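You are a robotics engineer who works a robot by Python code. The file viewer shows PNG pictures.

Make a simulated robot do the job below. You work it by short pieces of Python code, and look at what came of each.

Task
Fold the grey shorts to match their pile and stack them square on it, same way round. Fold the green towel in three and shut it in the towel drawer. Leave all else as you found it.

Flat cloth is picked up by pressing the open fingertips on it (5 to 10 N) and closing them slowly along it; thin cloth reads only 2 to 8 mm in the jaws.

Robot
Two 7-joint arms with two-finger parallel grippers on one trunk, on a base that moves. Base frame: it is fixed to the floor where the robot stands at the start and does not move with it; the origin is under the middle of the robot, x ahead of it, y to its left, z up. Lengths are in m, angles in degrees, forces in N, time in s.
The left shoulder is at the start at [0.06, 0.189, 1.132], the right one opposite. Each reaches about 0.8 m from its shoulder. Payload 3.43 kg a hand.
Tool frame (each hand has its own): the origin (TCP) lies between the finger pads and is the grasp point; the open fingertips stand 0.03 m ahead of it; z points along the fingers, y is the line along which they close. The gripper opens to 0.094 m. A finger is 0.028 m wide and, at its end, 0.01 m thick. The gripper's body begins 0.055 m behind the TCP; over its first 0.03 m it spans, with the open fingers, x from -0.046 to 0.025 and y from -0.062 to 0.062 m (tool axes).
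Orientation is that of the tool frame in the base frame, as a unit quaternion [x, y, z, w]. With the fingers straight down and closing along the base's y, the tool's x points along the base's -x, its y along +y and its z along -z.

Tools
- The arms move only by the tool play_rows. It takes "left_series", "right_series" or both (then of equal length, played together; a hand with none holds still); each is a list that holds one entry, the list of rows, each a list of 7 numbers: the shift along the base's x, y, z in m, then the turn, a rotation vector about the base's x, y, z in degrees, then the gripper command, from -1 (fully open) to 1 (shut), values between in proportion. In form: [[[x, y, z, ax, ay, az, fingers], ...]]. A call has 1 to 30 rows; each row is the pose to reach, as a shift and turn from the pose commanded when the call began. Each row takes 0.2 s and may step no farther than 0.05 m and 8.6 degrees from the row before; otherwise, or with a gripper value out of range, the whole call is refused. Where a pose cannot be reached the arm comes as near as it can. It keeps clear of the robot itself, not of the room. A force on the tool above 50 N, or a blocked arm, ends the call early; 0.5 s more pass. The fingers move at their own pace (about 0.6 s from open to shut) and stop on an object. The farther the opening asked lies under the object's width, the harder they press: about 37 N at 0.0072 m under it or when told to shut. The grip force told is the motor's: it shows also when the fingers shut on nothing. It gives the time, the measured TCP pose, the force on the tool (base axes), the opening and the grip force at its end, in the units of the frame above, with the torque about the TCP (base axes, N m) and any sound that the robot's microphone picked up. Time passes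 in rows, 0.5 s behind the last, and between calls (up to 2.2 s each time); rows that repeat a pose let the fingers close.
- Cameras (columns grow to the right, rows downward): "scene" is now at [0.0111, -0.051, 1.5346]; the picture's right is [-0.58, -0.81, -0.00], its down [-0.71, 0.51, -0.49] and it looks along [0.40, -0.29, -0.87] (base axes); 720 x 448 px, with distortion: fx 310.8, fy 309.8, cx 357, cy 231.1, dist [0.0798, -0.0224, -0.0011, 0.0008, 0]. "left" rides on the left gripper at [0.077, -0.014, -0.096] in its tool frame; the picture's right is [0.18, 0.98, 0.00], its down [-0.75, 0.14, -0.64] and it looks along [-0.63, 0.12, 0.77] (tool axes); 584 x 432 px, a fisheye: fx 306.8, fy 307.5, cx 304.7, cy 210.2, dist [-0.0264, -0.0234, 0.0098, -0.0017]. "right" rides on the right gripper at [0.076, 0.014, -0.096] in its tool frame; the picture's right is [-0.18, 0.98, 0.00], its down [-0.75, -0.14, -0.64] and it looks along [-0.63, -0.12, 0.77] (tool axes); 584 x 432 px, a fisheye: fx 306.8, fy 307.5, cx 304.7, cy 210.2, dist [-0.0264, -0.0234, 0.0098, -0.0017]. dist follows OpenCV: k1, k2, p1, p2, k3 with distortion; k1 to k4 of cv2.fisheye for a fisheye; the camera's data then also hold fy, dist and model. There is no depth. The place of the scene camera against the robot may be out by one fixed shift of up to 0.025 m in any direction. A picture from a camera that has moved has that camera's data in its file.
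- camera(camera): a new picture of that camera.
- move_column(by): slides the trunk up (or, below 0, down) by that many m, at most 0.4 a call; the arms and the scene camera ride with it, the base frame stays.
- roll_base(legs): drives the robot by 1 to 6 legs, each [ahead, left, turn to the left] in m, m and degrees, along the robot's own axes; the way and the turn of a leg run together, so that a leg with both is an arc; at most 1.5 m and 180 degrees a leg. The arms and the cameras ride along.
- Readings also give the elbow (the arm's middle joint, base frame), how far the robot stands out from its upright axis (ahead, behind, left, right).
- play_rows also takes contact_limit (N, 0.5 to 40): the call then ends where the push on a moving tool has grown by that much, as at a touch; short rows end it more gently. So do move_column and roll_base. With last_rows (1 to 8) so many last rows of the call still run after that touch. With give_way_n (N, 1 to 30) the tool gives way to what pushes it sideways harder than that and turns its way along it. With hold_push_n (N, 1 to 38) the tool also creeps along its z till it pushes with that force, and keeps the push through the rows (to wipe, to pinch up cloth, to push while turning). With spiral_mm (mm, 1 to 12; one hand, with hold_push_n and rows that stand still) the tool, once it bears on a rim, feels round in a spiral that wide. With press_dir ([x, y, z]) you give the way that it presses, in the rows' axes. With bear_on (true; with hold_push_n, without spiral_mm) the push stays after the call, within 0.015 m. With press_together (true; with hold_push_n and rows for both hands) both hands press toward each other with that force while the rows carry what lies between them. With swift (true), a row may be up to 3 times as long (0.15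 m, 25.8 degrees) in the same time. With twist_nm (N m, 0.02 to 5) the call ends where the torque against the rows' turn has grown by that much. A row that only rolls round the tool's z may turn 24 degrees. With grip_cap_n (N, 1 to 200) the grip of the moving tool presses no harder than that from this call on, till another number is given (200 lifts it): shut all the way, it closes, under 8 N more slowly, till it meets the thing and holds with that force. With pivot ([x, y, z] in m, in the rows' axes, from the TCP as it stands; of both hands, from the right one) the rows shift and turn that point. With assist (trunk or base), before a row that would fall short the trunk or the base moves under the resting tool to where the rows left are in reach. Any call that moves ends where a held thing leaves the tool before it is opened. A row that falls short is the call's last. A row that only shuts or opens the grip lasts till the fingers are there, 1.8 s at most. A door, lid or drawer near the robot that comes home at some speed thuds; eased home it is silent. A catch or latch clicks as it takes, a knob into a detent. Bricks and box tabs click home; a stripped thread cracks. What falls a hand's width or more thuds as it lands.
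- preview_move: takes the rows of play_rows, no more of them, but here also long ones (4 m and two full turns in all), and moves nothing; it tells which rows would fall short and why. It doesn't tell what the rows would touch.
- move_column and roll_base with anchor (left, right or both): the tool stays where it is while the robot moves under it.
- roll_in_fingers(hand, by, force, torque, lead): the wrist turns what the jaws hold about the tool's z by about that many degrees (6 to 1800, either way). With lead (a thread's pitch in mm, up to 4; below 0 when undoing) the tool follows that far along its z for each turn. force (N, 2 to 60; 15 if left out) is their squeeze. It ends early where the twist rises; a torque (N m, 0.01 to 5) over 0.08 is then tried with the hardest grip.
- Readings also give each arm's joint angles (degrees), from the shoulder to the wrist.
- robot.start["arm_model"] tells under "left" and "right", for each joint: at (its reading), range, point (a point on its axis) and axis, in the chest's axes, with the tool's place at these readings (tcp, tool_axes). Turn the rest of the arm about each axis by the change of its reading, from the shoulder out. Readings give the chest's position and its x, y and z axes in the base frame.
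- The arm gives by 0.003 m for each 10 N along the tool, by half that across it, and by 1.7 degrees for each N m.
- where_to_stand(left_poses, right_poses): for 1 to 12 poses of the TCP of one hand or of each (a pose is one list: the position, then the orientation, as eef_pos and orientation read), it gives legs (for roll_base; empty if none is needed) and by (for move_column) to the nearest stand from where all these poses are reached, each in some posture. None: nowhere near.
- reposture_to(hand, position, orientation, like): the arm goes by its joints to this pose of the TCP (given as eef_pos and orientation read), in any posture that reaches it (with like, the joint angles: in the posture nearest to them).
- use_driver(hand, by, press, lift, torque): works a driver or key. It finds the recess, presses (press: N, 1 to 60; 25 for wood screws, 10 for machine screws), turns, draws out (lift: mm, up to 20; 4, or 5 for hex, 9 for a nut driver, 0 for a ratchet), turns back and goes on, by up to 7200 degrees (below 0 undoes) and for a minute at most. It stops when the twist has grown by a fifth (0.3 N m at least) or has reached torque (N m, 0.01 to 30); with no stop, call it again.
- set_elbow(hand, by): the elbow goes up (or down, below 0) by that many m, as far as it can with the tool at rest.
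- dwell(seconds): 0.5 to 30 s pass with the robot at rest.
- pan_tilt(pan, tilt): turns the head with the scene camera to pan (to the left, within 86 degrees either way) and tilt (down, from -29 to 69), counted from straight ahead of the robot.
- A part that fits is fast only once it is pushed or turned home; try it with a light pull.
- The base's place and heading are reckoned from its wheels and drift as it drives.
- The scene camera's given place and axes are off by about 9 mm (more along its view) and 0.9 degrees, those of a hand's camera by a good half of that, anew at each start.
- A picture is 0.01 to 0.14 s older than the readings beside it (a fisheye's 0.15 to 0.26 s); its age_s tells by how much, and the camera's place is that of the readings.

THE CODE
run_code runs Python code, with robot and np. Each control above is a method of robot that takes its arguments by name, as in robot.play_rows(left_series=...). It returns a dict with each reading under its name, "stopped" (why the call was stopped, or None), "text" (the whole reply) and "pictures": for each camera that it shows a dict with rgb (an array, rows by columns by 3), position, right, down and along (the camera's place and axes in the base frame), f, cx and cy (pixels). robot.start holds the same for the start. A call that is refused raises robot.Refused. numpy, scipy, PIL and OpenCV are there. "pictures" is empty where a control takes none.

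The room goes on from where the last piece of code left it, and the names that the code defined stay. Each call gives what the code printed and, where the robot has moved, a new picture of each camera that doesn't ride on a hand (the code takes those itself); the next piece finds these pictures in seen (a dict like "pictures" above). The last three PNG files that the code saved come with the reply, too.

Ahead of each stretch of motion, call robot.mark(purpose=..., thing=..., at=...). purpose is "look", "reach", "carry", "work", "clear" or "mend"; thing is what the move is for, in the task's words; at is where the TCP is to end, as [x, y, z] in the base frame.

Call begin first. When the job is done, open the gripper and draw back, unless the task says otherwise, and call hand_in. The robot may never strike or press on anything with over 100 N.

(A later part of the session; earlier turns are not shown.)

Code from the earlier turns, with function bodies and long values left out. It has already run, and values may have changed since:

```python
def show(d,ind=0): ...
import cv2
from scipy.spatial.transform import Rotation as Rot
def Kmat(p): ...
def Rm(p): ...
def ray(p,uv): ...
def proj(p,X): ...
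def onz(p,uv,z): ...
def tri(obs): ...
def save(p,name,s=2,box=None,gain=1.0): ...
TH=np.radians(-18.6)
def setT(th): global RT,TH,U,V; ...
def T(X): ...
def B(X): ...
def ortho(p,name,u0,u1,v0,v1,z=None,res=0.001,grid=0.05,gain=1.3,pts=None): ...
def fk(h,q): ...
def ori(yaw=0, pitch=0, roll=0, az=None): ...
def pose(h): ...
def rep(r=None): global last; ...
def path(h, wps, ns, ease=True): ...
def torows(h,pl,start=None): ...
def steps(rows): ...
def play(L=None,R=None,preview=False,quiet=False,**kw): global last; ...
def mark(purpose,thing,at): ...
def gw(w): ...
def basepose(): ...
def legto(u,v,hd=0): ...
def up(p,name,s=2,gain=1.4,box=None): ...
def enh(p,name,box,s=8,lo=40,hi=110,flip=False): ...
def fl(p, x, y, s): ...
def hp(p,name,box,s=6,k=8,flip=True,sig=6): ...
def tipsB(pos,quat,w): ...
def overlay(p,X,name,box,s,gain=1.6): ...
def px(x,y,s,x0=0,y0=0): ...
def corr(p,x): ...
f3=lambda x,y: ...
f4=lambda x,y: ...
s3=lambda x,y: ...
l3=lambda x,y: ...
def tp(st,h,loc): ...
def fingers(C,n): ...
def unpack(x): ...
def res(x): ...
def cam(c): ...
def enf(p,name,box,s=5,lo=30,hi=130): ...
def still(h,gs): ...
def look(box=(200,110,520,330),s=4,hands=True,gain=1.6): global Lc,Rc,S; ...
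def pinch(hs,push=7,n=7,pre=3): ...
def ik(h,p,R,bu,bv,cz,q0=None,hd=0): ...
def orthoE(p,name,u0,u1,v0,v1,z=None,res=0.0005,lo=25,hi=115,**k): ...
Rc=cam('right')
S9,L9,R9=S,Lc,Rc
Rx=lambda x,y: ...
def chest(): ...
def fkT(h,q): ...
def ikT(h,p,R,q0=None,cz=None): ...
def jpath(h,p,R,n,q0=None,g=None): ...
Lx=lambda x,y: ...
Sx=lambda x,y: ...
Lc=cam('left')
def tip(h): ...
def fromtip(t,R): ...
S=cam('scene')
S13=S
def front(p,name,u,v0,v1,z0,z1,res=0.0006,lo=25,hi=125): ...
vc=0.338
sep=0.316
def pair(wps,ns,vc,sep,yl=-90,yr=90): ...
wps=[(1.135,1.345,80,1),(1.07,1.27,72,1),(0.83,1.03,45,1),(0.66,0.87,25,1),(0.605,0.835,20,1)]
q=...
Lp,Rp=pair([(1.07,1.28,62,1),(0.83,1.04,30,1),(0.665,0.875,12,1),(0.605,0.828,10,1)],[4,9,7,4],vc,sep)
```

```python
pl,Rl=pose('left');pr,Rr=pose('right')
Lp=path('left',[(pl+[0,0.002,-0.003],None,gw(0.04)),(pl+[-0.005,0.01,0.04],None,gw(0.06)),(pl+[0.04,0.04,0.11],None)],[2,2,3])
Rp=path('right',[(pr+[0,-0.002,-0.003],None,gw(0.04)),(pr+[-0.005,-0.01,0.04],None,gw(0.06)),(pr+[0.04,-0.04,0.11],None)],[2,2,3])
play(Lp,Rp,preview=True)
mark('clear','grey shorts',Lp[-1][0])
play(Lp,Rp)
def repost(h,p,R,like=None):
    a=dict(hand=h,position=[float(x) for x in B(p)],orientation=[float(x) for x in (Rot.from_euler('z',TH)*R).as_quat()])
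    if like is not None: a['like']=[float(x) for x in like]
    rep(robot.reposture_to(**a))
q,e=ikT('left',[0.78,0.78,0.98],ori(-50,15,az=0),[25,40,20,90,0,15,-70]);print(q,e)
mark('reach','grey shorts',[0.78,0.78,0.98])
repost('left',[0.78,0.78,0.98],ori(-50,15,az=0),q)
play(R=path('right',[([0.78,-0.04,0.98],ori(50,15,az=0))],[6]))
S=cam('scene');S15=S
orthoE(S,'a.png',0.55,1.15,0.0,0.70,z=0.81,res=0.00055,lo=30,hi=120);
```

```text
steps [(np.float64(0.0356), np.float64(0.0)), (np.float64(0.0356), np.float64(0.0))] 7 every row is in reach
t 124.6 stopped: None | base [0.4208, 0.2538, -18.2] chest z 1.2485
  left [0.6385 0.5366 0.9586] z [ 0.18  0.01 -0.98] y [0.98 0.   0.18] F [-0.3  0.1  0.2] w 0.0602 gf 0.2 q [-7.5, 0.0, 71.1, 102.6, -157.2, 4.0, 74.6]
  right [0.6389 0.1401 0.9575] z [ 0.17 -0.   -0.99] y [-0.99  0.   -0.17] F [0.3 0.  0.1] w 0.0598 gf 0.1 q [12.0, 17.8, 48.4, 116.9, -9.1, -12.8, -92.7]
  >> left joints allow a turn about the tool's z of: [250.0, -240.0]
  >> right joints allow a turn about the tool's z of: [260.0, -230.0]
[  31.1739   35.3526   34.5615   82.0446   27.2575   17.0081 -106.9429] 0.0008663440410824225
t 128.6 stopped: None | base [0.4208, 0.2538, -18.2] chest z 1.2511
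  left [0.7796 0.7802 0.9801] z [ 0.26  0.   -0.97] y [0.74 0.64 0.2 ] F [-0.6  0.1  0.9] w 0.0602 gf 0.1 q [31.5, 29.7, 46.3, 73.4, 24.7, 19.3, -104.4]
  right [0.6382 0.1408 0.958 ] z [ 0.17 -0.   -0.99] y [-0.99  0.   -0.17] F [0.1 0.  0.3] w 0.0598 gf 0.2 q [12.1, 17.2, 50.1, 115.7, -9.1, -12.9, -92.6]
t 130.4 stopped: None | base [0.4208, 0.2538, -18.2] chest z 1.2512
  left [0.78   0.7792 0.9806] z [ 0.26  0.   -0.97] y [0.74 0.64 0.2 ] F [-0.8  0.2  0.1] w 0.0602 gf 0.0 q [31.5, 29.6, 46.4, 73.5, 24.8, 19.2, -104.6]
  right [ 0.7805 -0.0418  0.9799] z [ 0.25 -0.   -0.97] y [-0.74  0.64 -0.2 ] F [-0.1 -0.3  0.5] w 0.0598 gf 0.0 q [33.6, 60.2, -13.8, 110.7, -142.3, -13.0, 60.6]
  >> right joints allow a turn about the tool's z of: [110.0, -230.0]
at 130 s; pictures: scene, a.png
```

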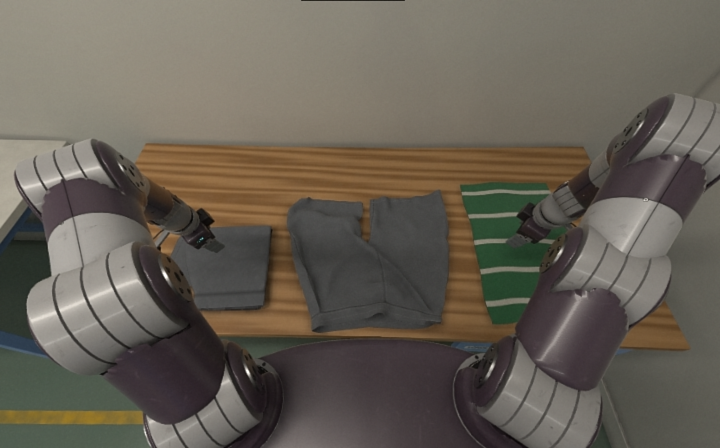

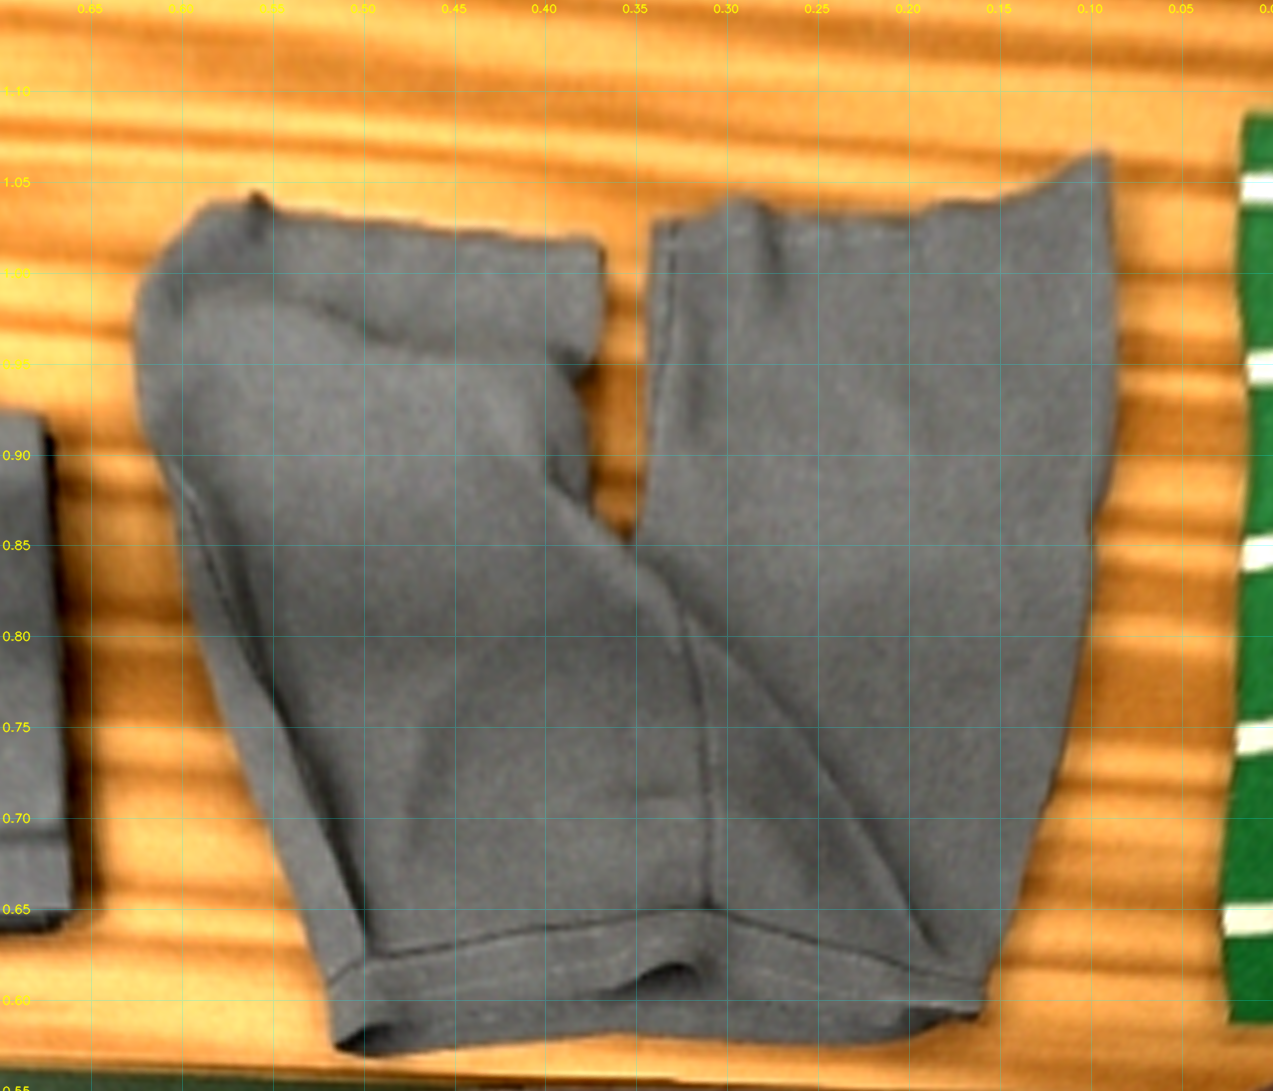

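```python
for bu,cz in ((0.40,1.15),(0.42,1.15),(0.42,1.10)):
    print(bu,cz)
    for h,p,R in [('left',[1.01,0.60,0.835],ori(-90,10,az=0)),('right',[1.05,0.10,0.835],ori(0,12,az=0)),('left',[1.07,0.635,0.86],ori(-90,22,az=0)),('right',[1.10,0.055,0.86],ori(0,25,az=0))]:
        q,e=ik(h,p,R,bu,0.375,cz,[0,60,10,60,0,30,-90 if h=='left' else 0]);print('  ',h,q.round(0),round(e,1))
# underside of the chest, seen earlier by the left camera
print(T(onz(L9,[fl(L9,1060,425,2)],1.0)),T(ray(L9,[fl(L9,1060,425,2),fl(L9,1165,460,2),fl(L9,1065,345,2)])),T(L9['position']))
```

```text
0.4 1.15
   left [  4.  67.  12.  59.   1.  33. -95.] 0.0
   right [  9.  79.   4.  44.   3.  42. -11.] 0.0
   left [   7.   70.    9.   52.    6.   28. -102.] 0.0
   right [ 13.  83.   0.  36.  10.  36. -20.] 0.0
0.42 1.15
   left [  4.  62.  15.  65.   1.  28. -95.] 0.0
   right [  9.  72.   8.  52.   3.  36. -12.] 0.0
   left [   8.   65.   13.   58.    7.   23. -104.] 0.0
   right [ 14.  74.   7.  46.  12.  29. -23.] 0.0
0.42 1.1
   left [  4.  55.  14.  69.   1.  32. -95.] 0.0
   right [  9.  65.   8.  56.   3.  39. -12.] 0.0
   left [   8.   58.   12.   62.    6.   26. -103.] 0.0
   right [ 14.  67.   7.  50.  11.  32. -22.] 0.0
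[[-3.7535 -6.7942  1.    ]] [[-0.5149 -0.8572 -0.0085]
 [-0.6762 -0.7366 -0.014 ]
 [-0.5029 -0.8573  0.1102]] [0.7303 0.6712 1.0737]
at 130 s; pictures: none, as the robot has not moved
```

```python
q,e=ikT('right',[0.925,0.085,1.045],ori(20,14,az=0),[10,45,20,65,0,35,-30]);print(q,e)
mark('reach','grey shorts',[1.015,0.085,0.925])
repost('right',[0.925,0.085,1.045],ori(20,14,az=0),q)
Lp=path('left',[([0.915,0.615,1.045],ori(-90,12,az=0))],[7]);play(L=Lp,preview=True)
mark('reach','grey shorts',[1.005,0.615,0.925])
play(L=Lp,quiet=True)
rep(robot.roll_base(legs=[[0.09,0,0]]))
rep(robot.move_column(by=-0.12))
print(basepose())
look((200,110,540,350),3.6)
```

```text
[ 12.0848  47.0446  19.6648  63.4371   4.8324  36.3112 -35.2261] 6.391816829952825e-05
t 134.4 stopped: None | base [0.4208, 0.2538, -18.2] chest z 1.2492
  left [0.7802 0.7796 0.9801] z [ 0.26  0.   -0.97] y [0.74 0.64 0.2 ] F [-0.3  0.3  0.5] w 0.0602 gf 0.1 q [31.5, 29.3, 46.3, 73.7, 24.6, 19.3, -104.4]
  right [0.9245 0.0847 1.0448] z [ 0.24 -0.   -0.97] y [-0.33  0.94 -0.09] F [ 0.3 -0.2  0.4] w 0.0598 gf 0.0 q [12.0, 62.5, -14.7, 85.1, 4.8, 33.4, -35.2]
steps [(np.float64(0.0318), np.float64(5.72))] 7 every row is in reach
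t 138.1 stopped: None | base [0.5091, 0.2277, -18.3] chest z 1.2495
  left [1.002  0.6172 1.0454] z [ 0.21  0.   -0.98] y [0.98 0.   0.21] F [-0.8  0.1  0.6] w 0.0602 gf 0.0 q [5.6, 40.2, 29.3, 60.2, 2.0, 38.2, -97.2]
  right [1.0133 0.0865 1.0451] z [ 0.24 -0.   -0.97] y [-0.33  0.94 -0.08] F [0.3 0.  0.1] w 0.0598 gf 0.1 q [12.0, 62.2, -14.7, 85.5, 4.8, 33.2, -35.2]
t 140.2 stopped: None | base [0.5089, 0.2277, -18.3] chest z 1.1301
  left [1.0022 0.6172 0.926 ] z [ 0.21  0.   -0.98] y [0.98 0.01 0.21] F [ 0.  -0.1  0.2] w 0.0602 gf 0.1 q [5.6, 40.3, 29.6, 59.5, 2.0, 38.5, -97.2]
  right [1.0136 0.0865 0.9256] z [ 0.24 -0.   -0.97] y [-0.33  0.94 -0.08] F [ 0.1 -0.4  0.3] w 0.0598 gf 0.1 q [12.0, 62.5, -14.7, 85.1, 4.8, 33.4, -35.2]
(array([0.4097, 0.3781]), np.float64(0.3000000000000007))
at 140 s; pictures: scene, s.png, l.png, r.png
```

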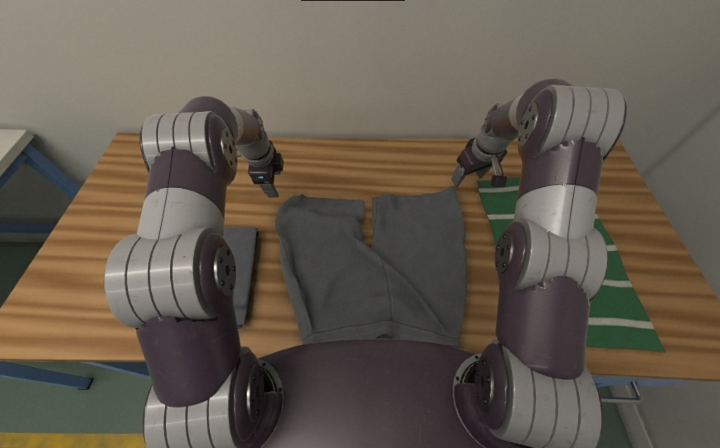

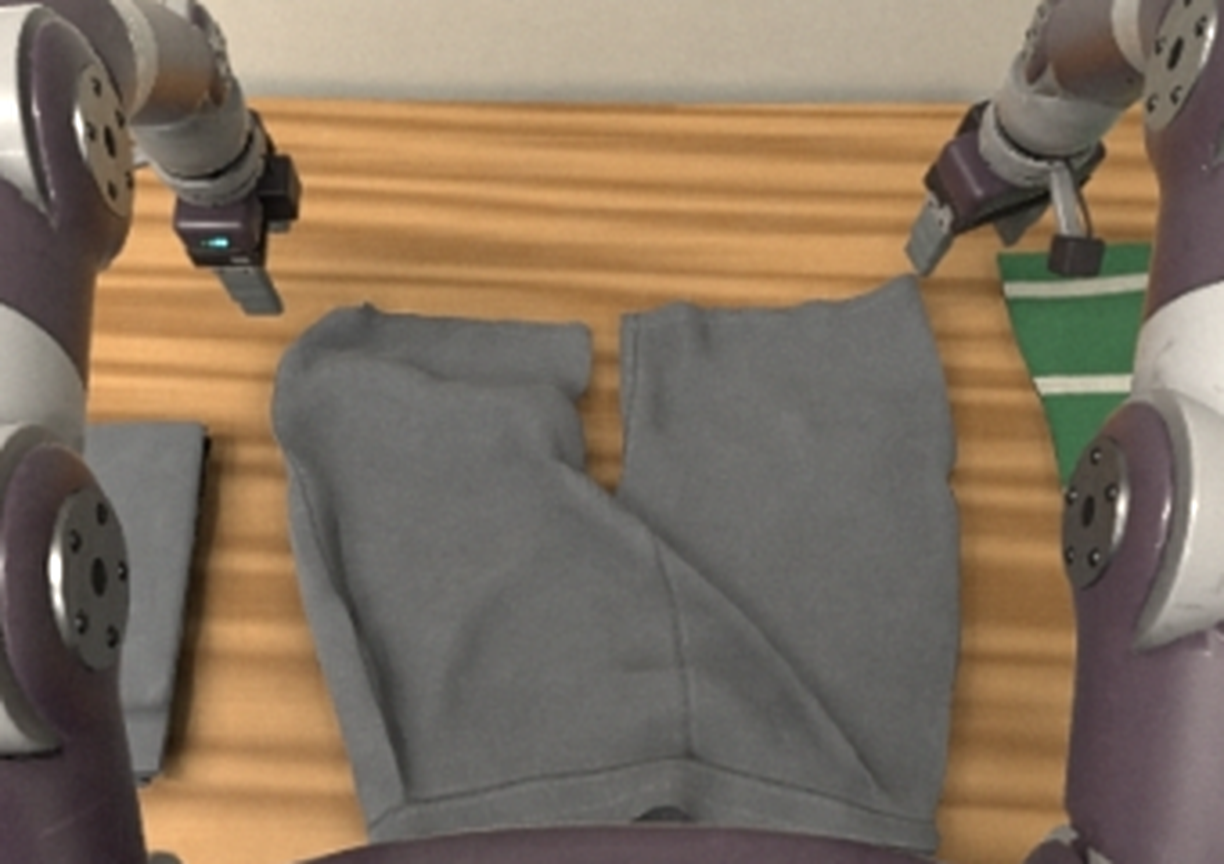

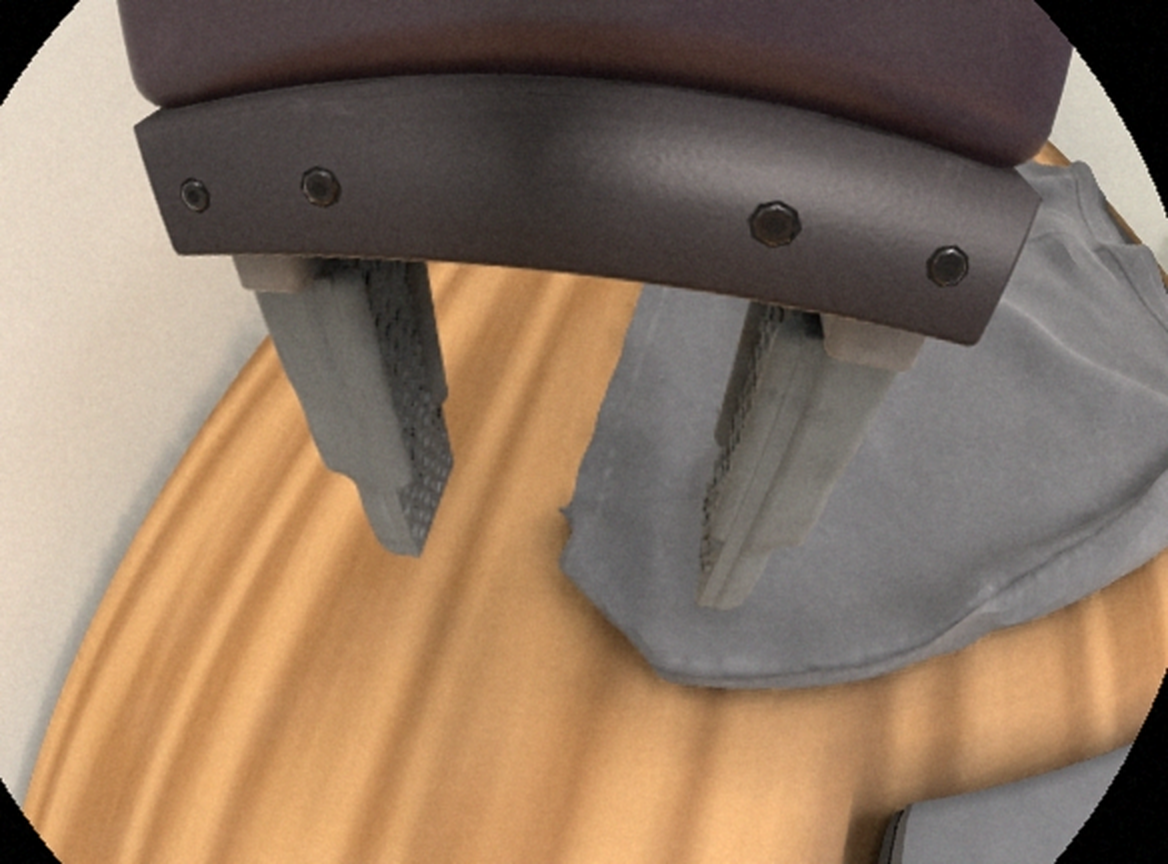

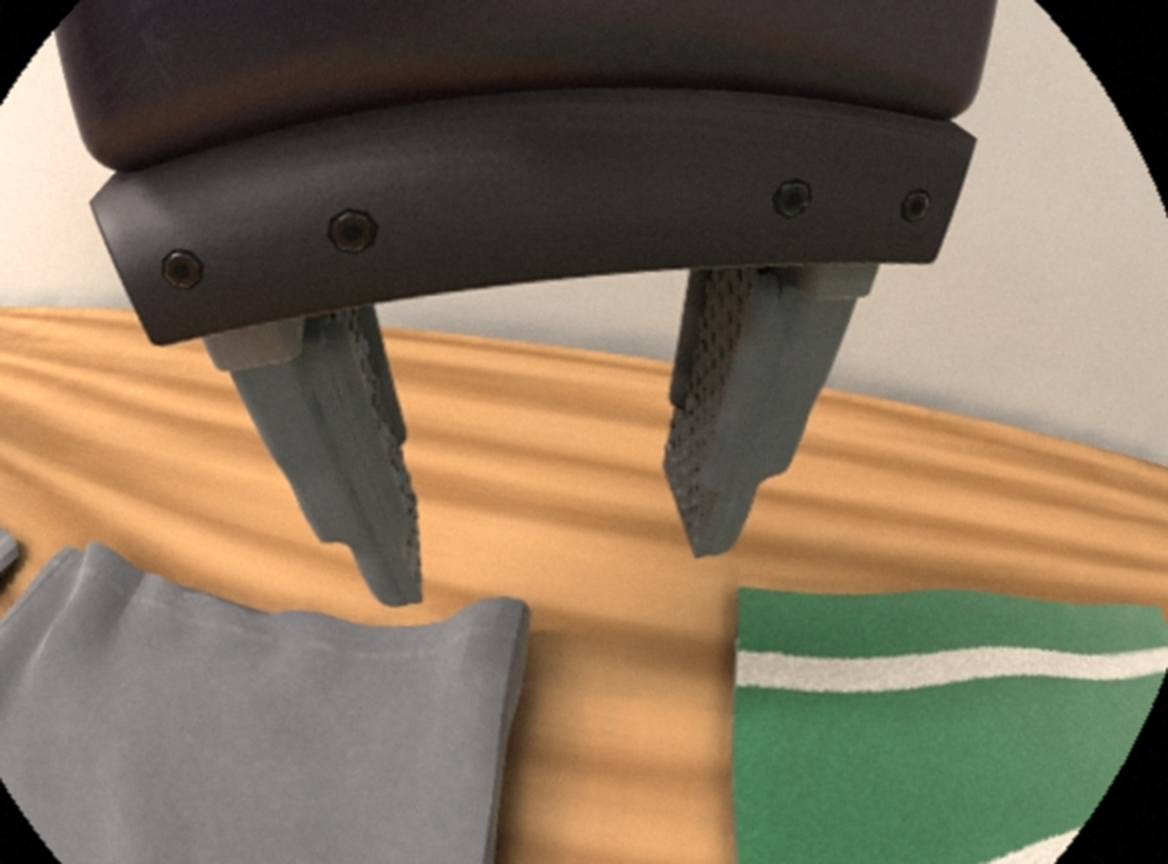

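```python
S16,L16,R16=S,Lc,Rc
orthoE(Lc,'a.png',0.80,1.10,0.38,0.68,z=0.815,res=0.0003,lo=60,hi=125);
orthoE(Rc,'b.png',0.90,1.12,0.0,0.40,z=0.812,res=0.0003,lo=60,hi=135);
orthoE(S,'c.png',0.55,1.15,0.0,0.70,z=0.81,res=0.00055,lo=30,hi=120);
for nm,o in [('L spike',[(L16,fl(L16,562,510,2)),(S16,px(367,302,3.6,200,110))]),('L corner',[(L16,fl(L16,562,567,2)),(S16,px(330,310,3.6,200,110))]),('L side',[(L16,fl(L16,665,677,2)),(S16,px(280,362,3.6,200,110))]),('R corner',[(R16,fl(R16,524,602,2)),(S16,px(914,275,3.6,200,110))])]:
    X,e=tri(o);print(nm,T(X),e)
```

```text
L spike [1.0366 0.5572 0.8209] [0.0006, 0.0006]
L corner [1.0286 0.5859 0.8238] [0.0017, 0.0017]
L side [0.9863 0.6227 0.8116] [0.0045, 0.0045]
R corner [1.0492 0.098  0.8308] [0.0005, 0.0005]
at 140 s; pictures: a.png, b.png, c.png
```

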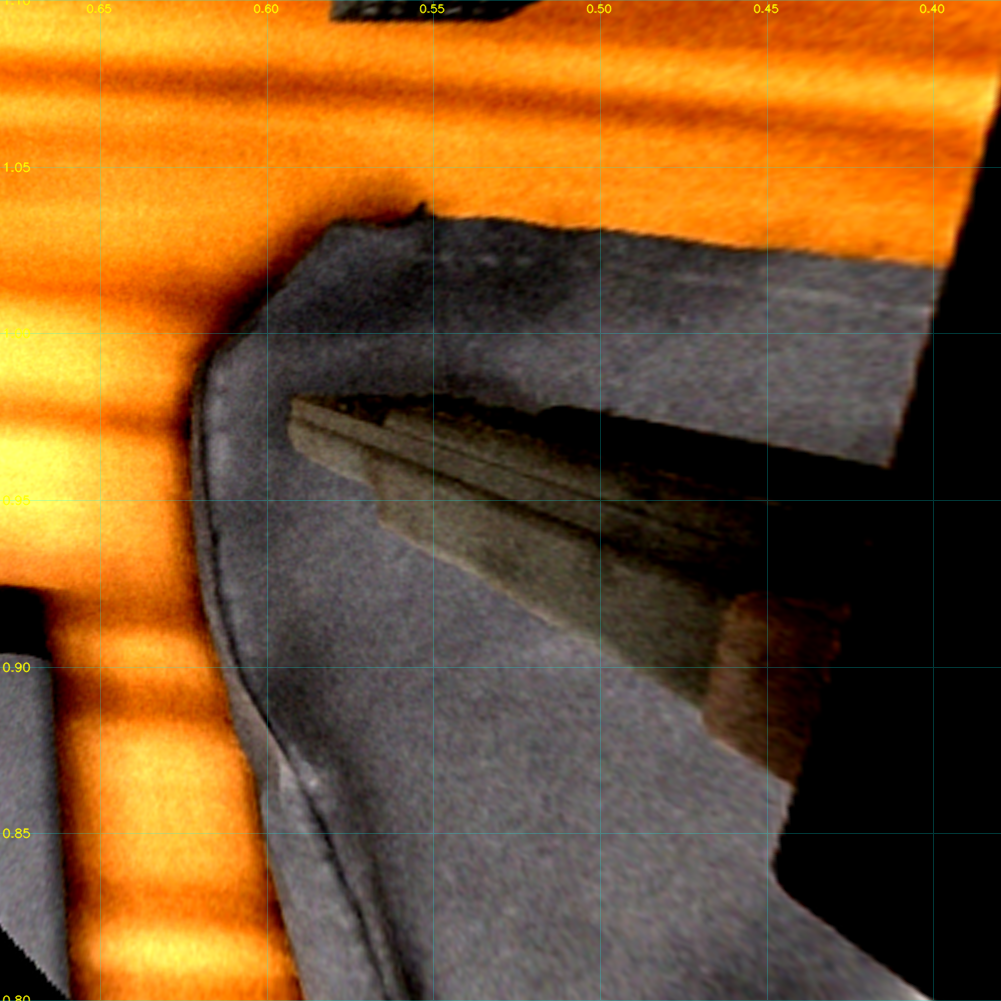

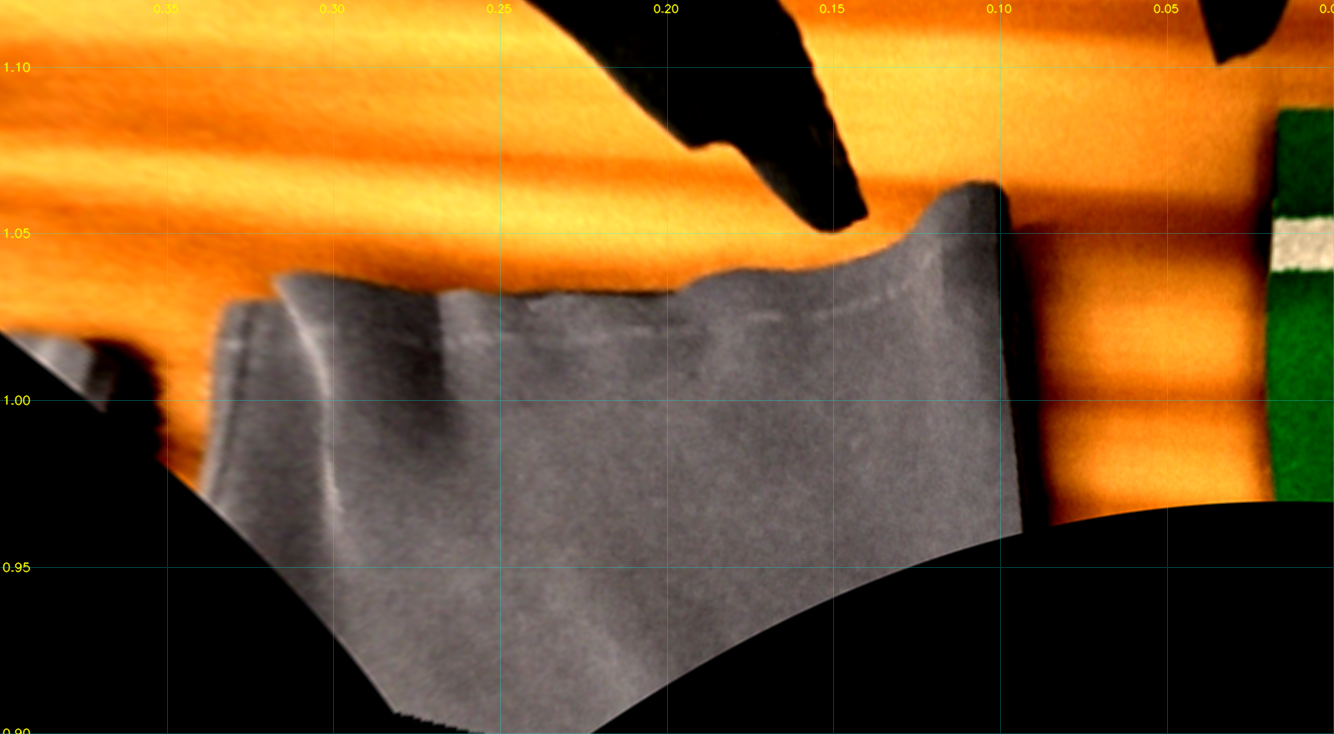

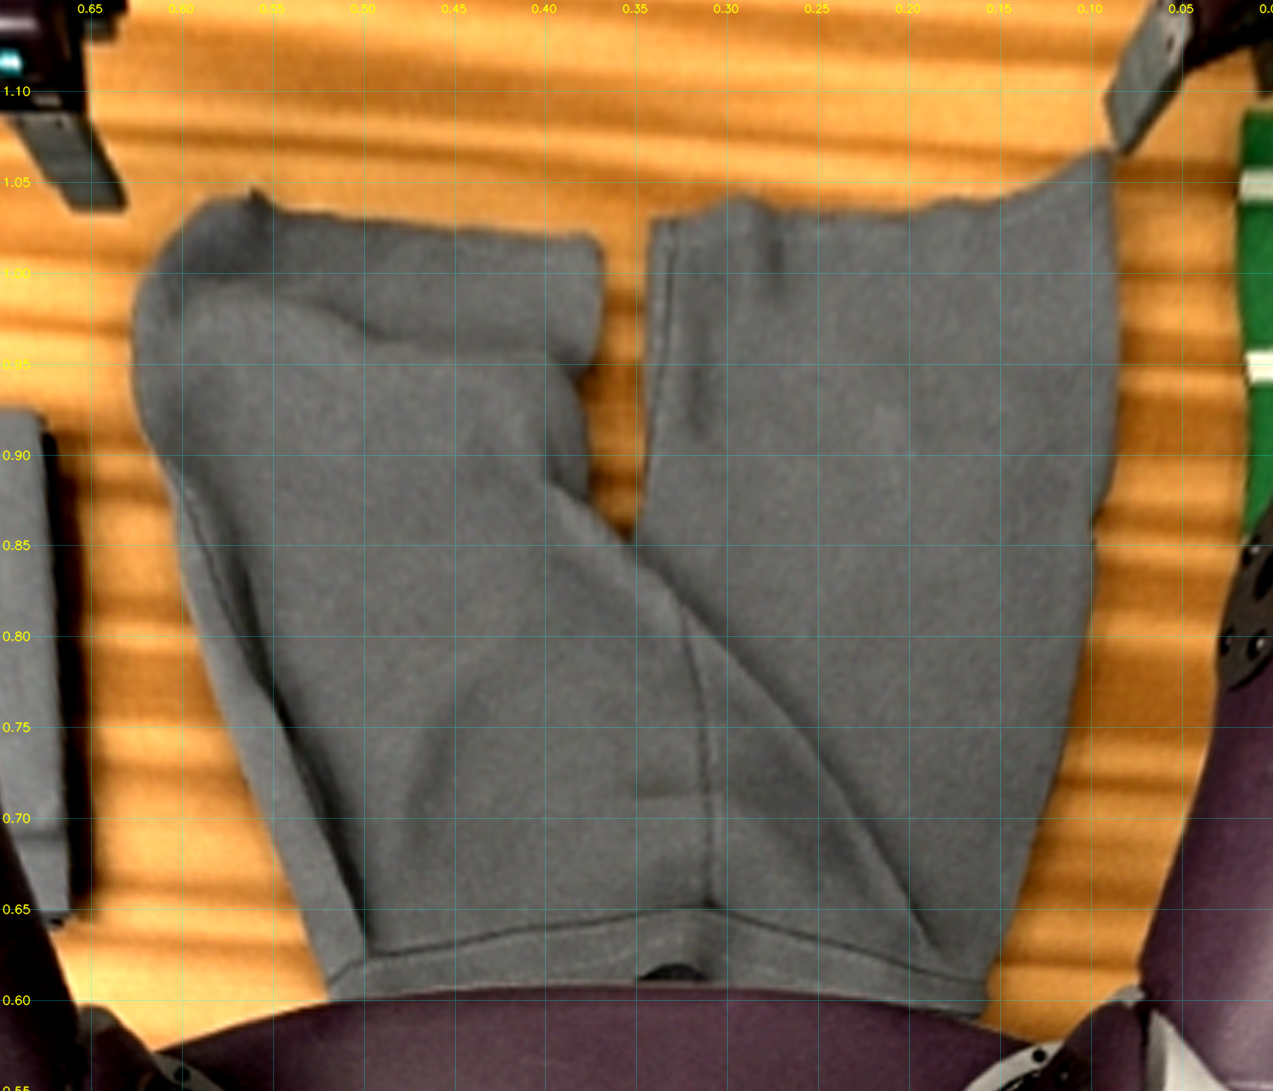

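```python
enh(S13,'a.png',(290,140,460,215),8,45,95)
hp(S13,'b.png',(290,140,460,215),8,16,False,5)
hp(S16,'c.png',(265,180,475,340),6,14,False,8)
```

```text
at 140 s; pictures: a.png, b.png, c.png
```

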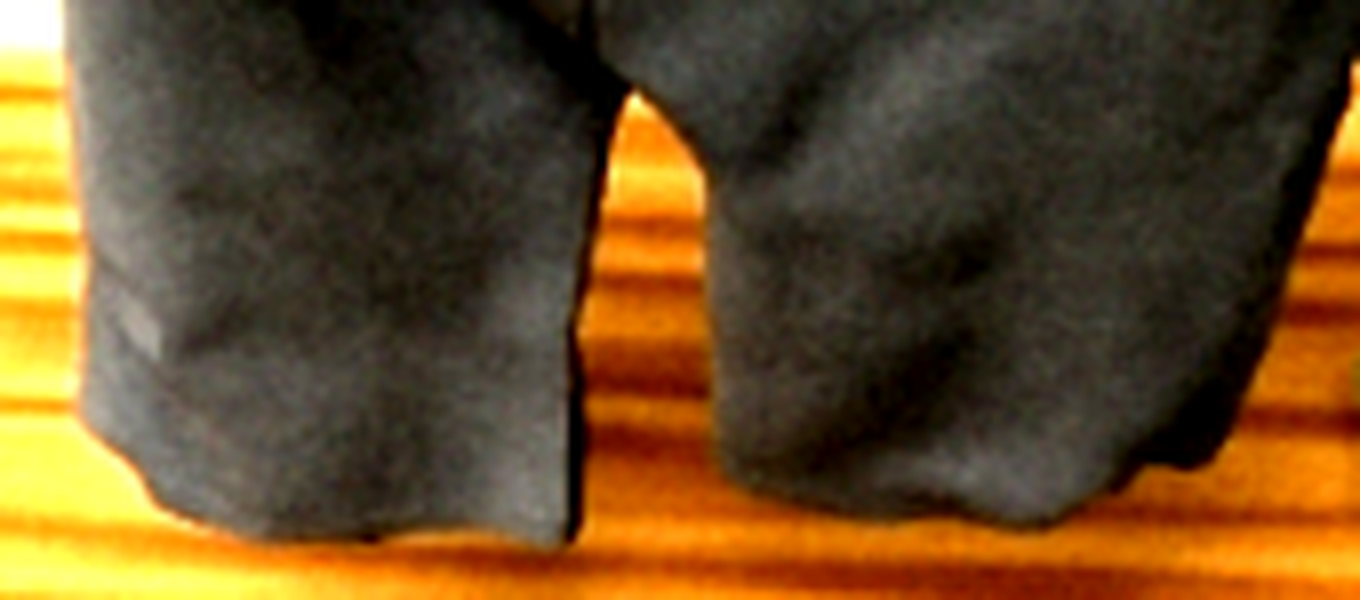

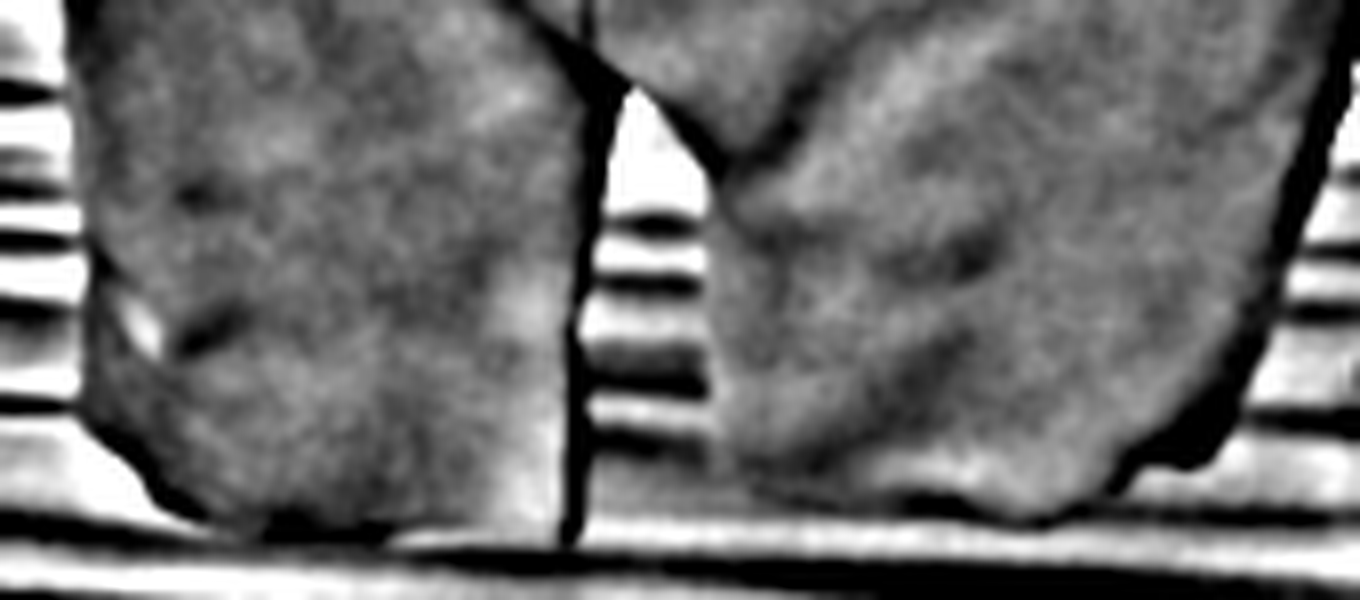

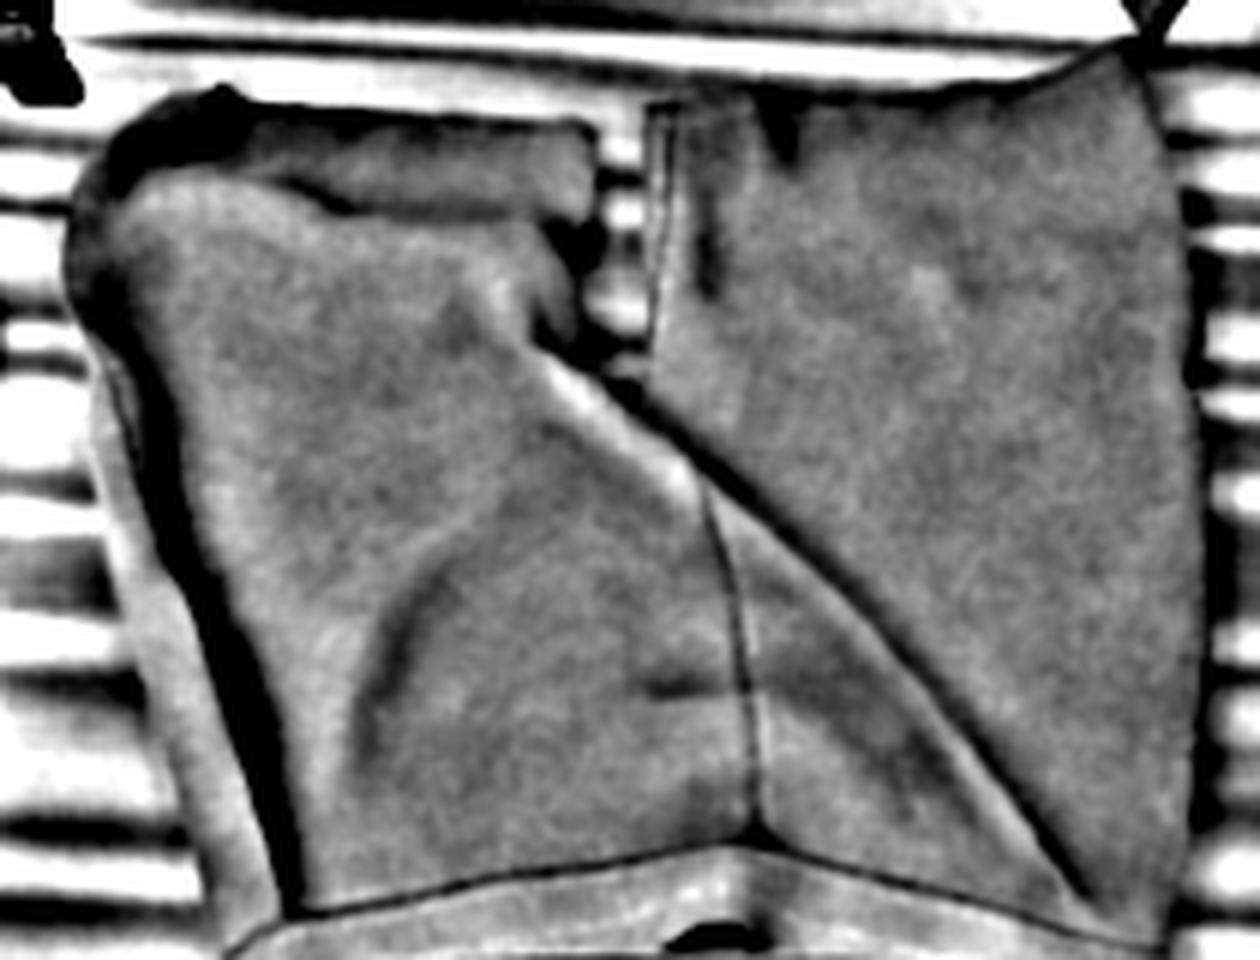

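```python
def gray(p): return p['rgb'].astype(np.float32).mean(2)
def samp(p,g,us,vs,z):
    vv,uu=np.meshgrid(vs,us);uv=proj(p,B(np.c_[uu.ravel(),vv.ravel(),np.full(uu.size,z)])).astype(np.float32).reshape(len(us),len(vs),2)
    return cv2.remap(g,uv[...,0],uv[...,1],cv2.INTER_LINEAR)
def sweep(pa,pb,u0,u1,v0,v1,zs=np.arange(0.795,0.87,0.002),res=0.002,w=7):
    us=np.arange(u1,u0,-res);vs=np.arange(v1,v0,-res);ga,gb=gray(pa),gray(pb);sc=[]
    for z in zs:
        a=samp(pa,cv2.GaussianBlur(ga,(0,0),0.6),us,vs,z);b=samp(pb,cv2.GaussianBlur(gb,(0,0),1.2),us,vs,z)
        f=lambda x:cv2.GaussianBlur(x,(0,0),1.0)-cv2.GaussianBlur(x,(0,0),5)
        a,b=f(a),f(b);m=lambda x:cv2.GaussianBlur(x,(0,0),w)
        sc.append(m(a*b)/np.sqrt(m(a*a)*m(b*b)+1e-6))
    sc=np.array(sc);return us,vs,zs[sc.argmax(0)],sc.max(0)
us,vs,Z,Q=sweep(S16,L16,0.75,1.05,0.40,0.64)
print('     ',vs[::10].round(2))
for i in range(0,len(us),10): print(round(us[i],2),' '.join(f'{(z-0.803)*1000:4.0f}' if q>0.5 else '   .' for z,q in zip(Z[i,::10],Q[i,::10])))
enf(L16,'a.png',(260,130,584,360),4,70,125)
```

```text
[0.64 0.62 0.6  0.58 0.56 0.54 0.52 0.5  0.48 0.46 0.44 0.42]
1.05    .    .    6    8    6    2    0    0    0    0    0   -4
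1.03   -8    .    8    8    8    2    0    0    0    0    0   -2
1.01    0    0   -8    .    .    .    6    2    2    0    0   -2
0.99    4    4   -8    .    .    .    .   12    8    .    .    .
0.97    2    2    .    .    .    .   22   10    8   10   14    .
0.95    4    6    .    .    .    .   20    6    8   10   12    .
0.93    2    2    .    .    .    .   66    .   50   10    .    .
0.91    0    0    .   24    6    .    .    .    .    .    .    .
0.89    0    0    0   22    6    4    .    .    .    .    .    .
0.87    0    0    0   22   16    4    2    .    .    .    .    .
0.85    0    0    .   22   16   12    4    .    .    .    .    .
0.83    0    0    .   22   18   16    4    4    .    .    .    .
0.81   -2   -2   28   26   20   18    6    4    .    .    .    .
0.79   26   28   30   32   20   20   22    2    .   20   20    .
0.77   26   28   30    .    .   16   18    6    .   20   20    0
0.75    .    .    .    .    .   12   16    8   24   20   20    0
at 140 s; pictures: a.png
```

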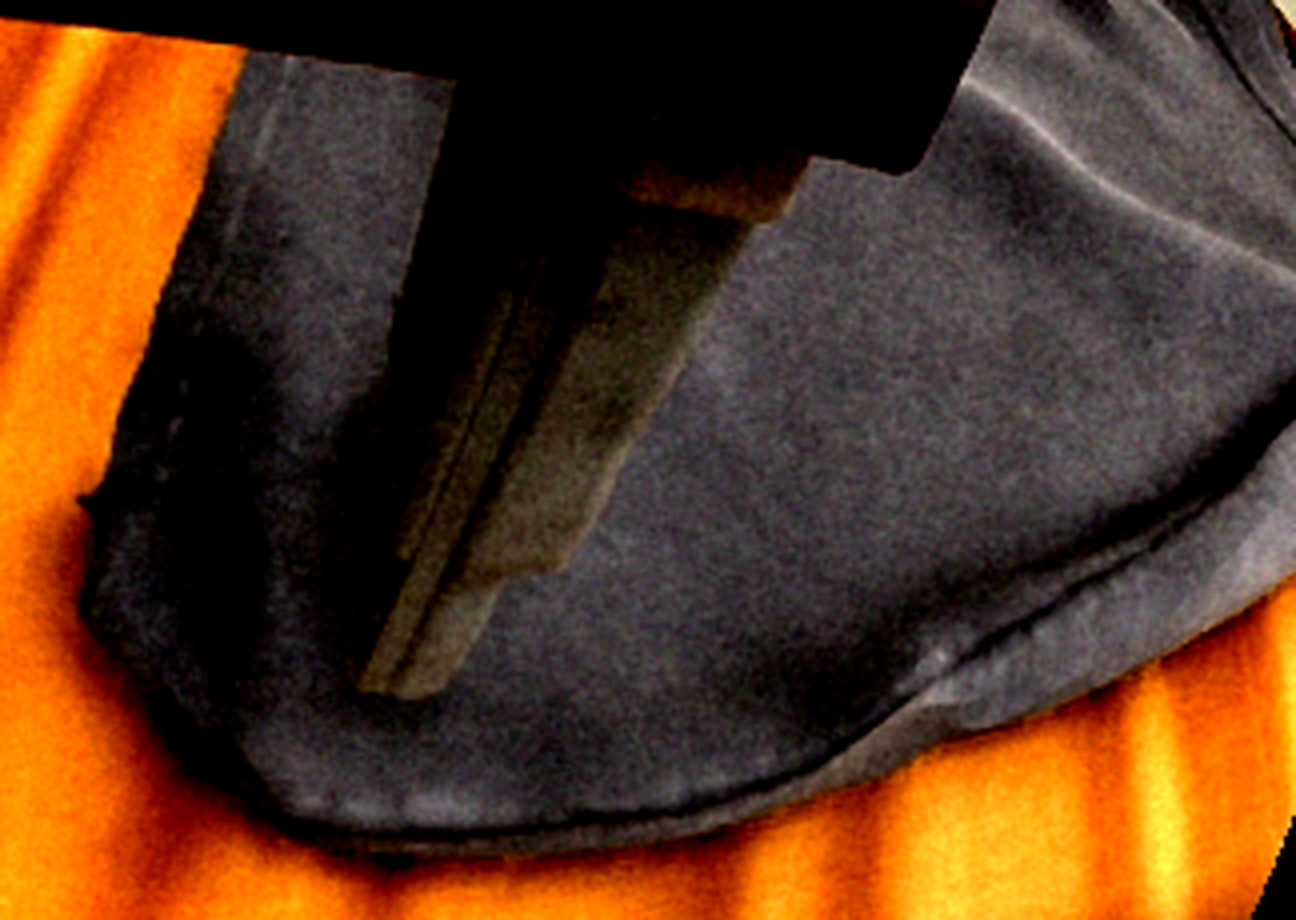

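```python
print(ikT('left',[1.017,0.53,0.836],ori(-95,2,az=0)))
Lp=path('left',[([1.016,0.54,0.875],ori(-95,4,az=0),gw(0.056)),([1.018,0.53,0.838],ori(-95,2,az=0))],[4,2])
play(L=Lp,preview=True)
mark('reach','grey shorts',[1.018,0.53,0.836])
play(L=Lp)
mark('work','grey shorts',[1.018,0.53,0.834])
pinch(['left'],push=6,n=5)
Lp=path('left',[([1.0,0.53,0.89],None),([0.95,0.53,0.98],ori(-100,8,az=0))],[3,5])
Rp=path('right',[([1.03,0.18,0.94],ori(70,14,az=0)),([1.04,0.30,0.93],ori(110,14,az=0))],[6,5])
Lp=Lp+[Lp[-1]]*3
play(Lp,Rp,preview=True)
mark('work','grey shorts',[0.95,0.53,0.98])
play(Lp,Rp)
look((200,110,540,350),3.6)
```

```text
(array([ -4.054 ,  66.3047,  18.4871,  41.9364,  -0.2403,  51.3553,
       -91.0982]), np.float64(0.00034206408502302356))
steps [(np.float64(0.0291), np.float64(2.41))] 6 every row is in reach
t 142.4 stopped: None | base [0.5089, 0.2277, -18.3] chest z 1.1301
  left [1.0185 0.5309 0.8369] z [ 0.04  0.   -1.  ] y [ 1.   -0.09  0.03] F [-0.6 -0.1  1.1] w 0.0571 gf 0.1 q [-4.1, 65.6, 19.2, 41.5, -0.4, 51.5, -91.2]
  right [1.0135 0.0865 0.9246] z [ 0.24 -0.   -0.97] y [-0.33  0.94 -0.08] F [-0.3 -0.1  0.3] w 0.0598 gf 0.1 q [12.0, 62.4, -14.6, 85.3, 4.8, 33.2, -35.2]
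  >> left joints allow a turn about the tool's z of: [80.0, -260.0]
t 150.2 stopped: None | base [0.5089, 0.2277, -18.3] chest z 1.1301
  left [1.0185 0.531  0.8342] z [ 0.03 -0.   -1.  ] y [ 1.   -0.09  0.03] F [-1.7 -0.8  5.8] w 0.0041 gf 9.4 q [-4.0, 66.4, 18.9, 41.0, 0.0, 51.7, -91.8]
  right [1.0132 0.0863 0.9247] z [ 0.24 -0.   -0.97] y [-0.33  0.94 -0.08] F [-0.   0.1  0.1] w 0.0598 gf 0.1 q [11.9, 62.5, -14.6, 85.1, 4.8, 33.3, -35.2]
  >> left joints allow a turn about the tool's z of: [80.0, -260.0]
steps [(np.float64(0.0214), np.float64(1.54)), (np.float64(0.0275), np.float64(8.33))] 11 every row is in reach
t 153.4 stopped: None | base [0.5089, 0.2277, -18.3] chest z 1.1293
  left [0.9497 0.53   0.9773] z [ 0.14 -0.   -0.99] y [ 0.98 -0.17  0.14] F [-0.5  0.   0. ] w 0.0032 gf 6.6 q [-5.0, 29.1, 25.4, 76.3, -0.9, 41.0, -94.4]
  right [1.0405 0.3007 0.9297] z [ 0.24 -0.   -0.97] y [-0.91 -0.34 -0.23] F [ 0.1 -0.5  0.2] w 0.0598 gf 0.0 q [-11.8, 66.7, -14.0, 73.3, -4.5, 40.4, -94.5]
  >> left joints allow a turn about the tool's z of: [70.0, -260.0]
  >> right joints allow a turn about the tool's z of: [260.0, -70.0]
at 154 s; pictures: scene, s.png, l.png, r.png
```

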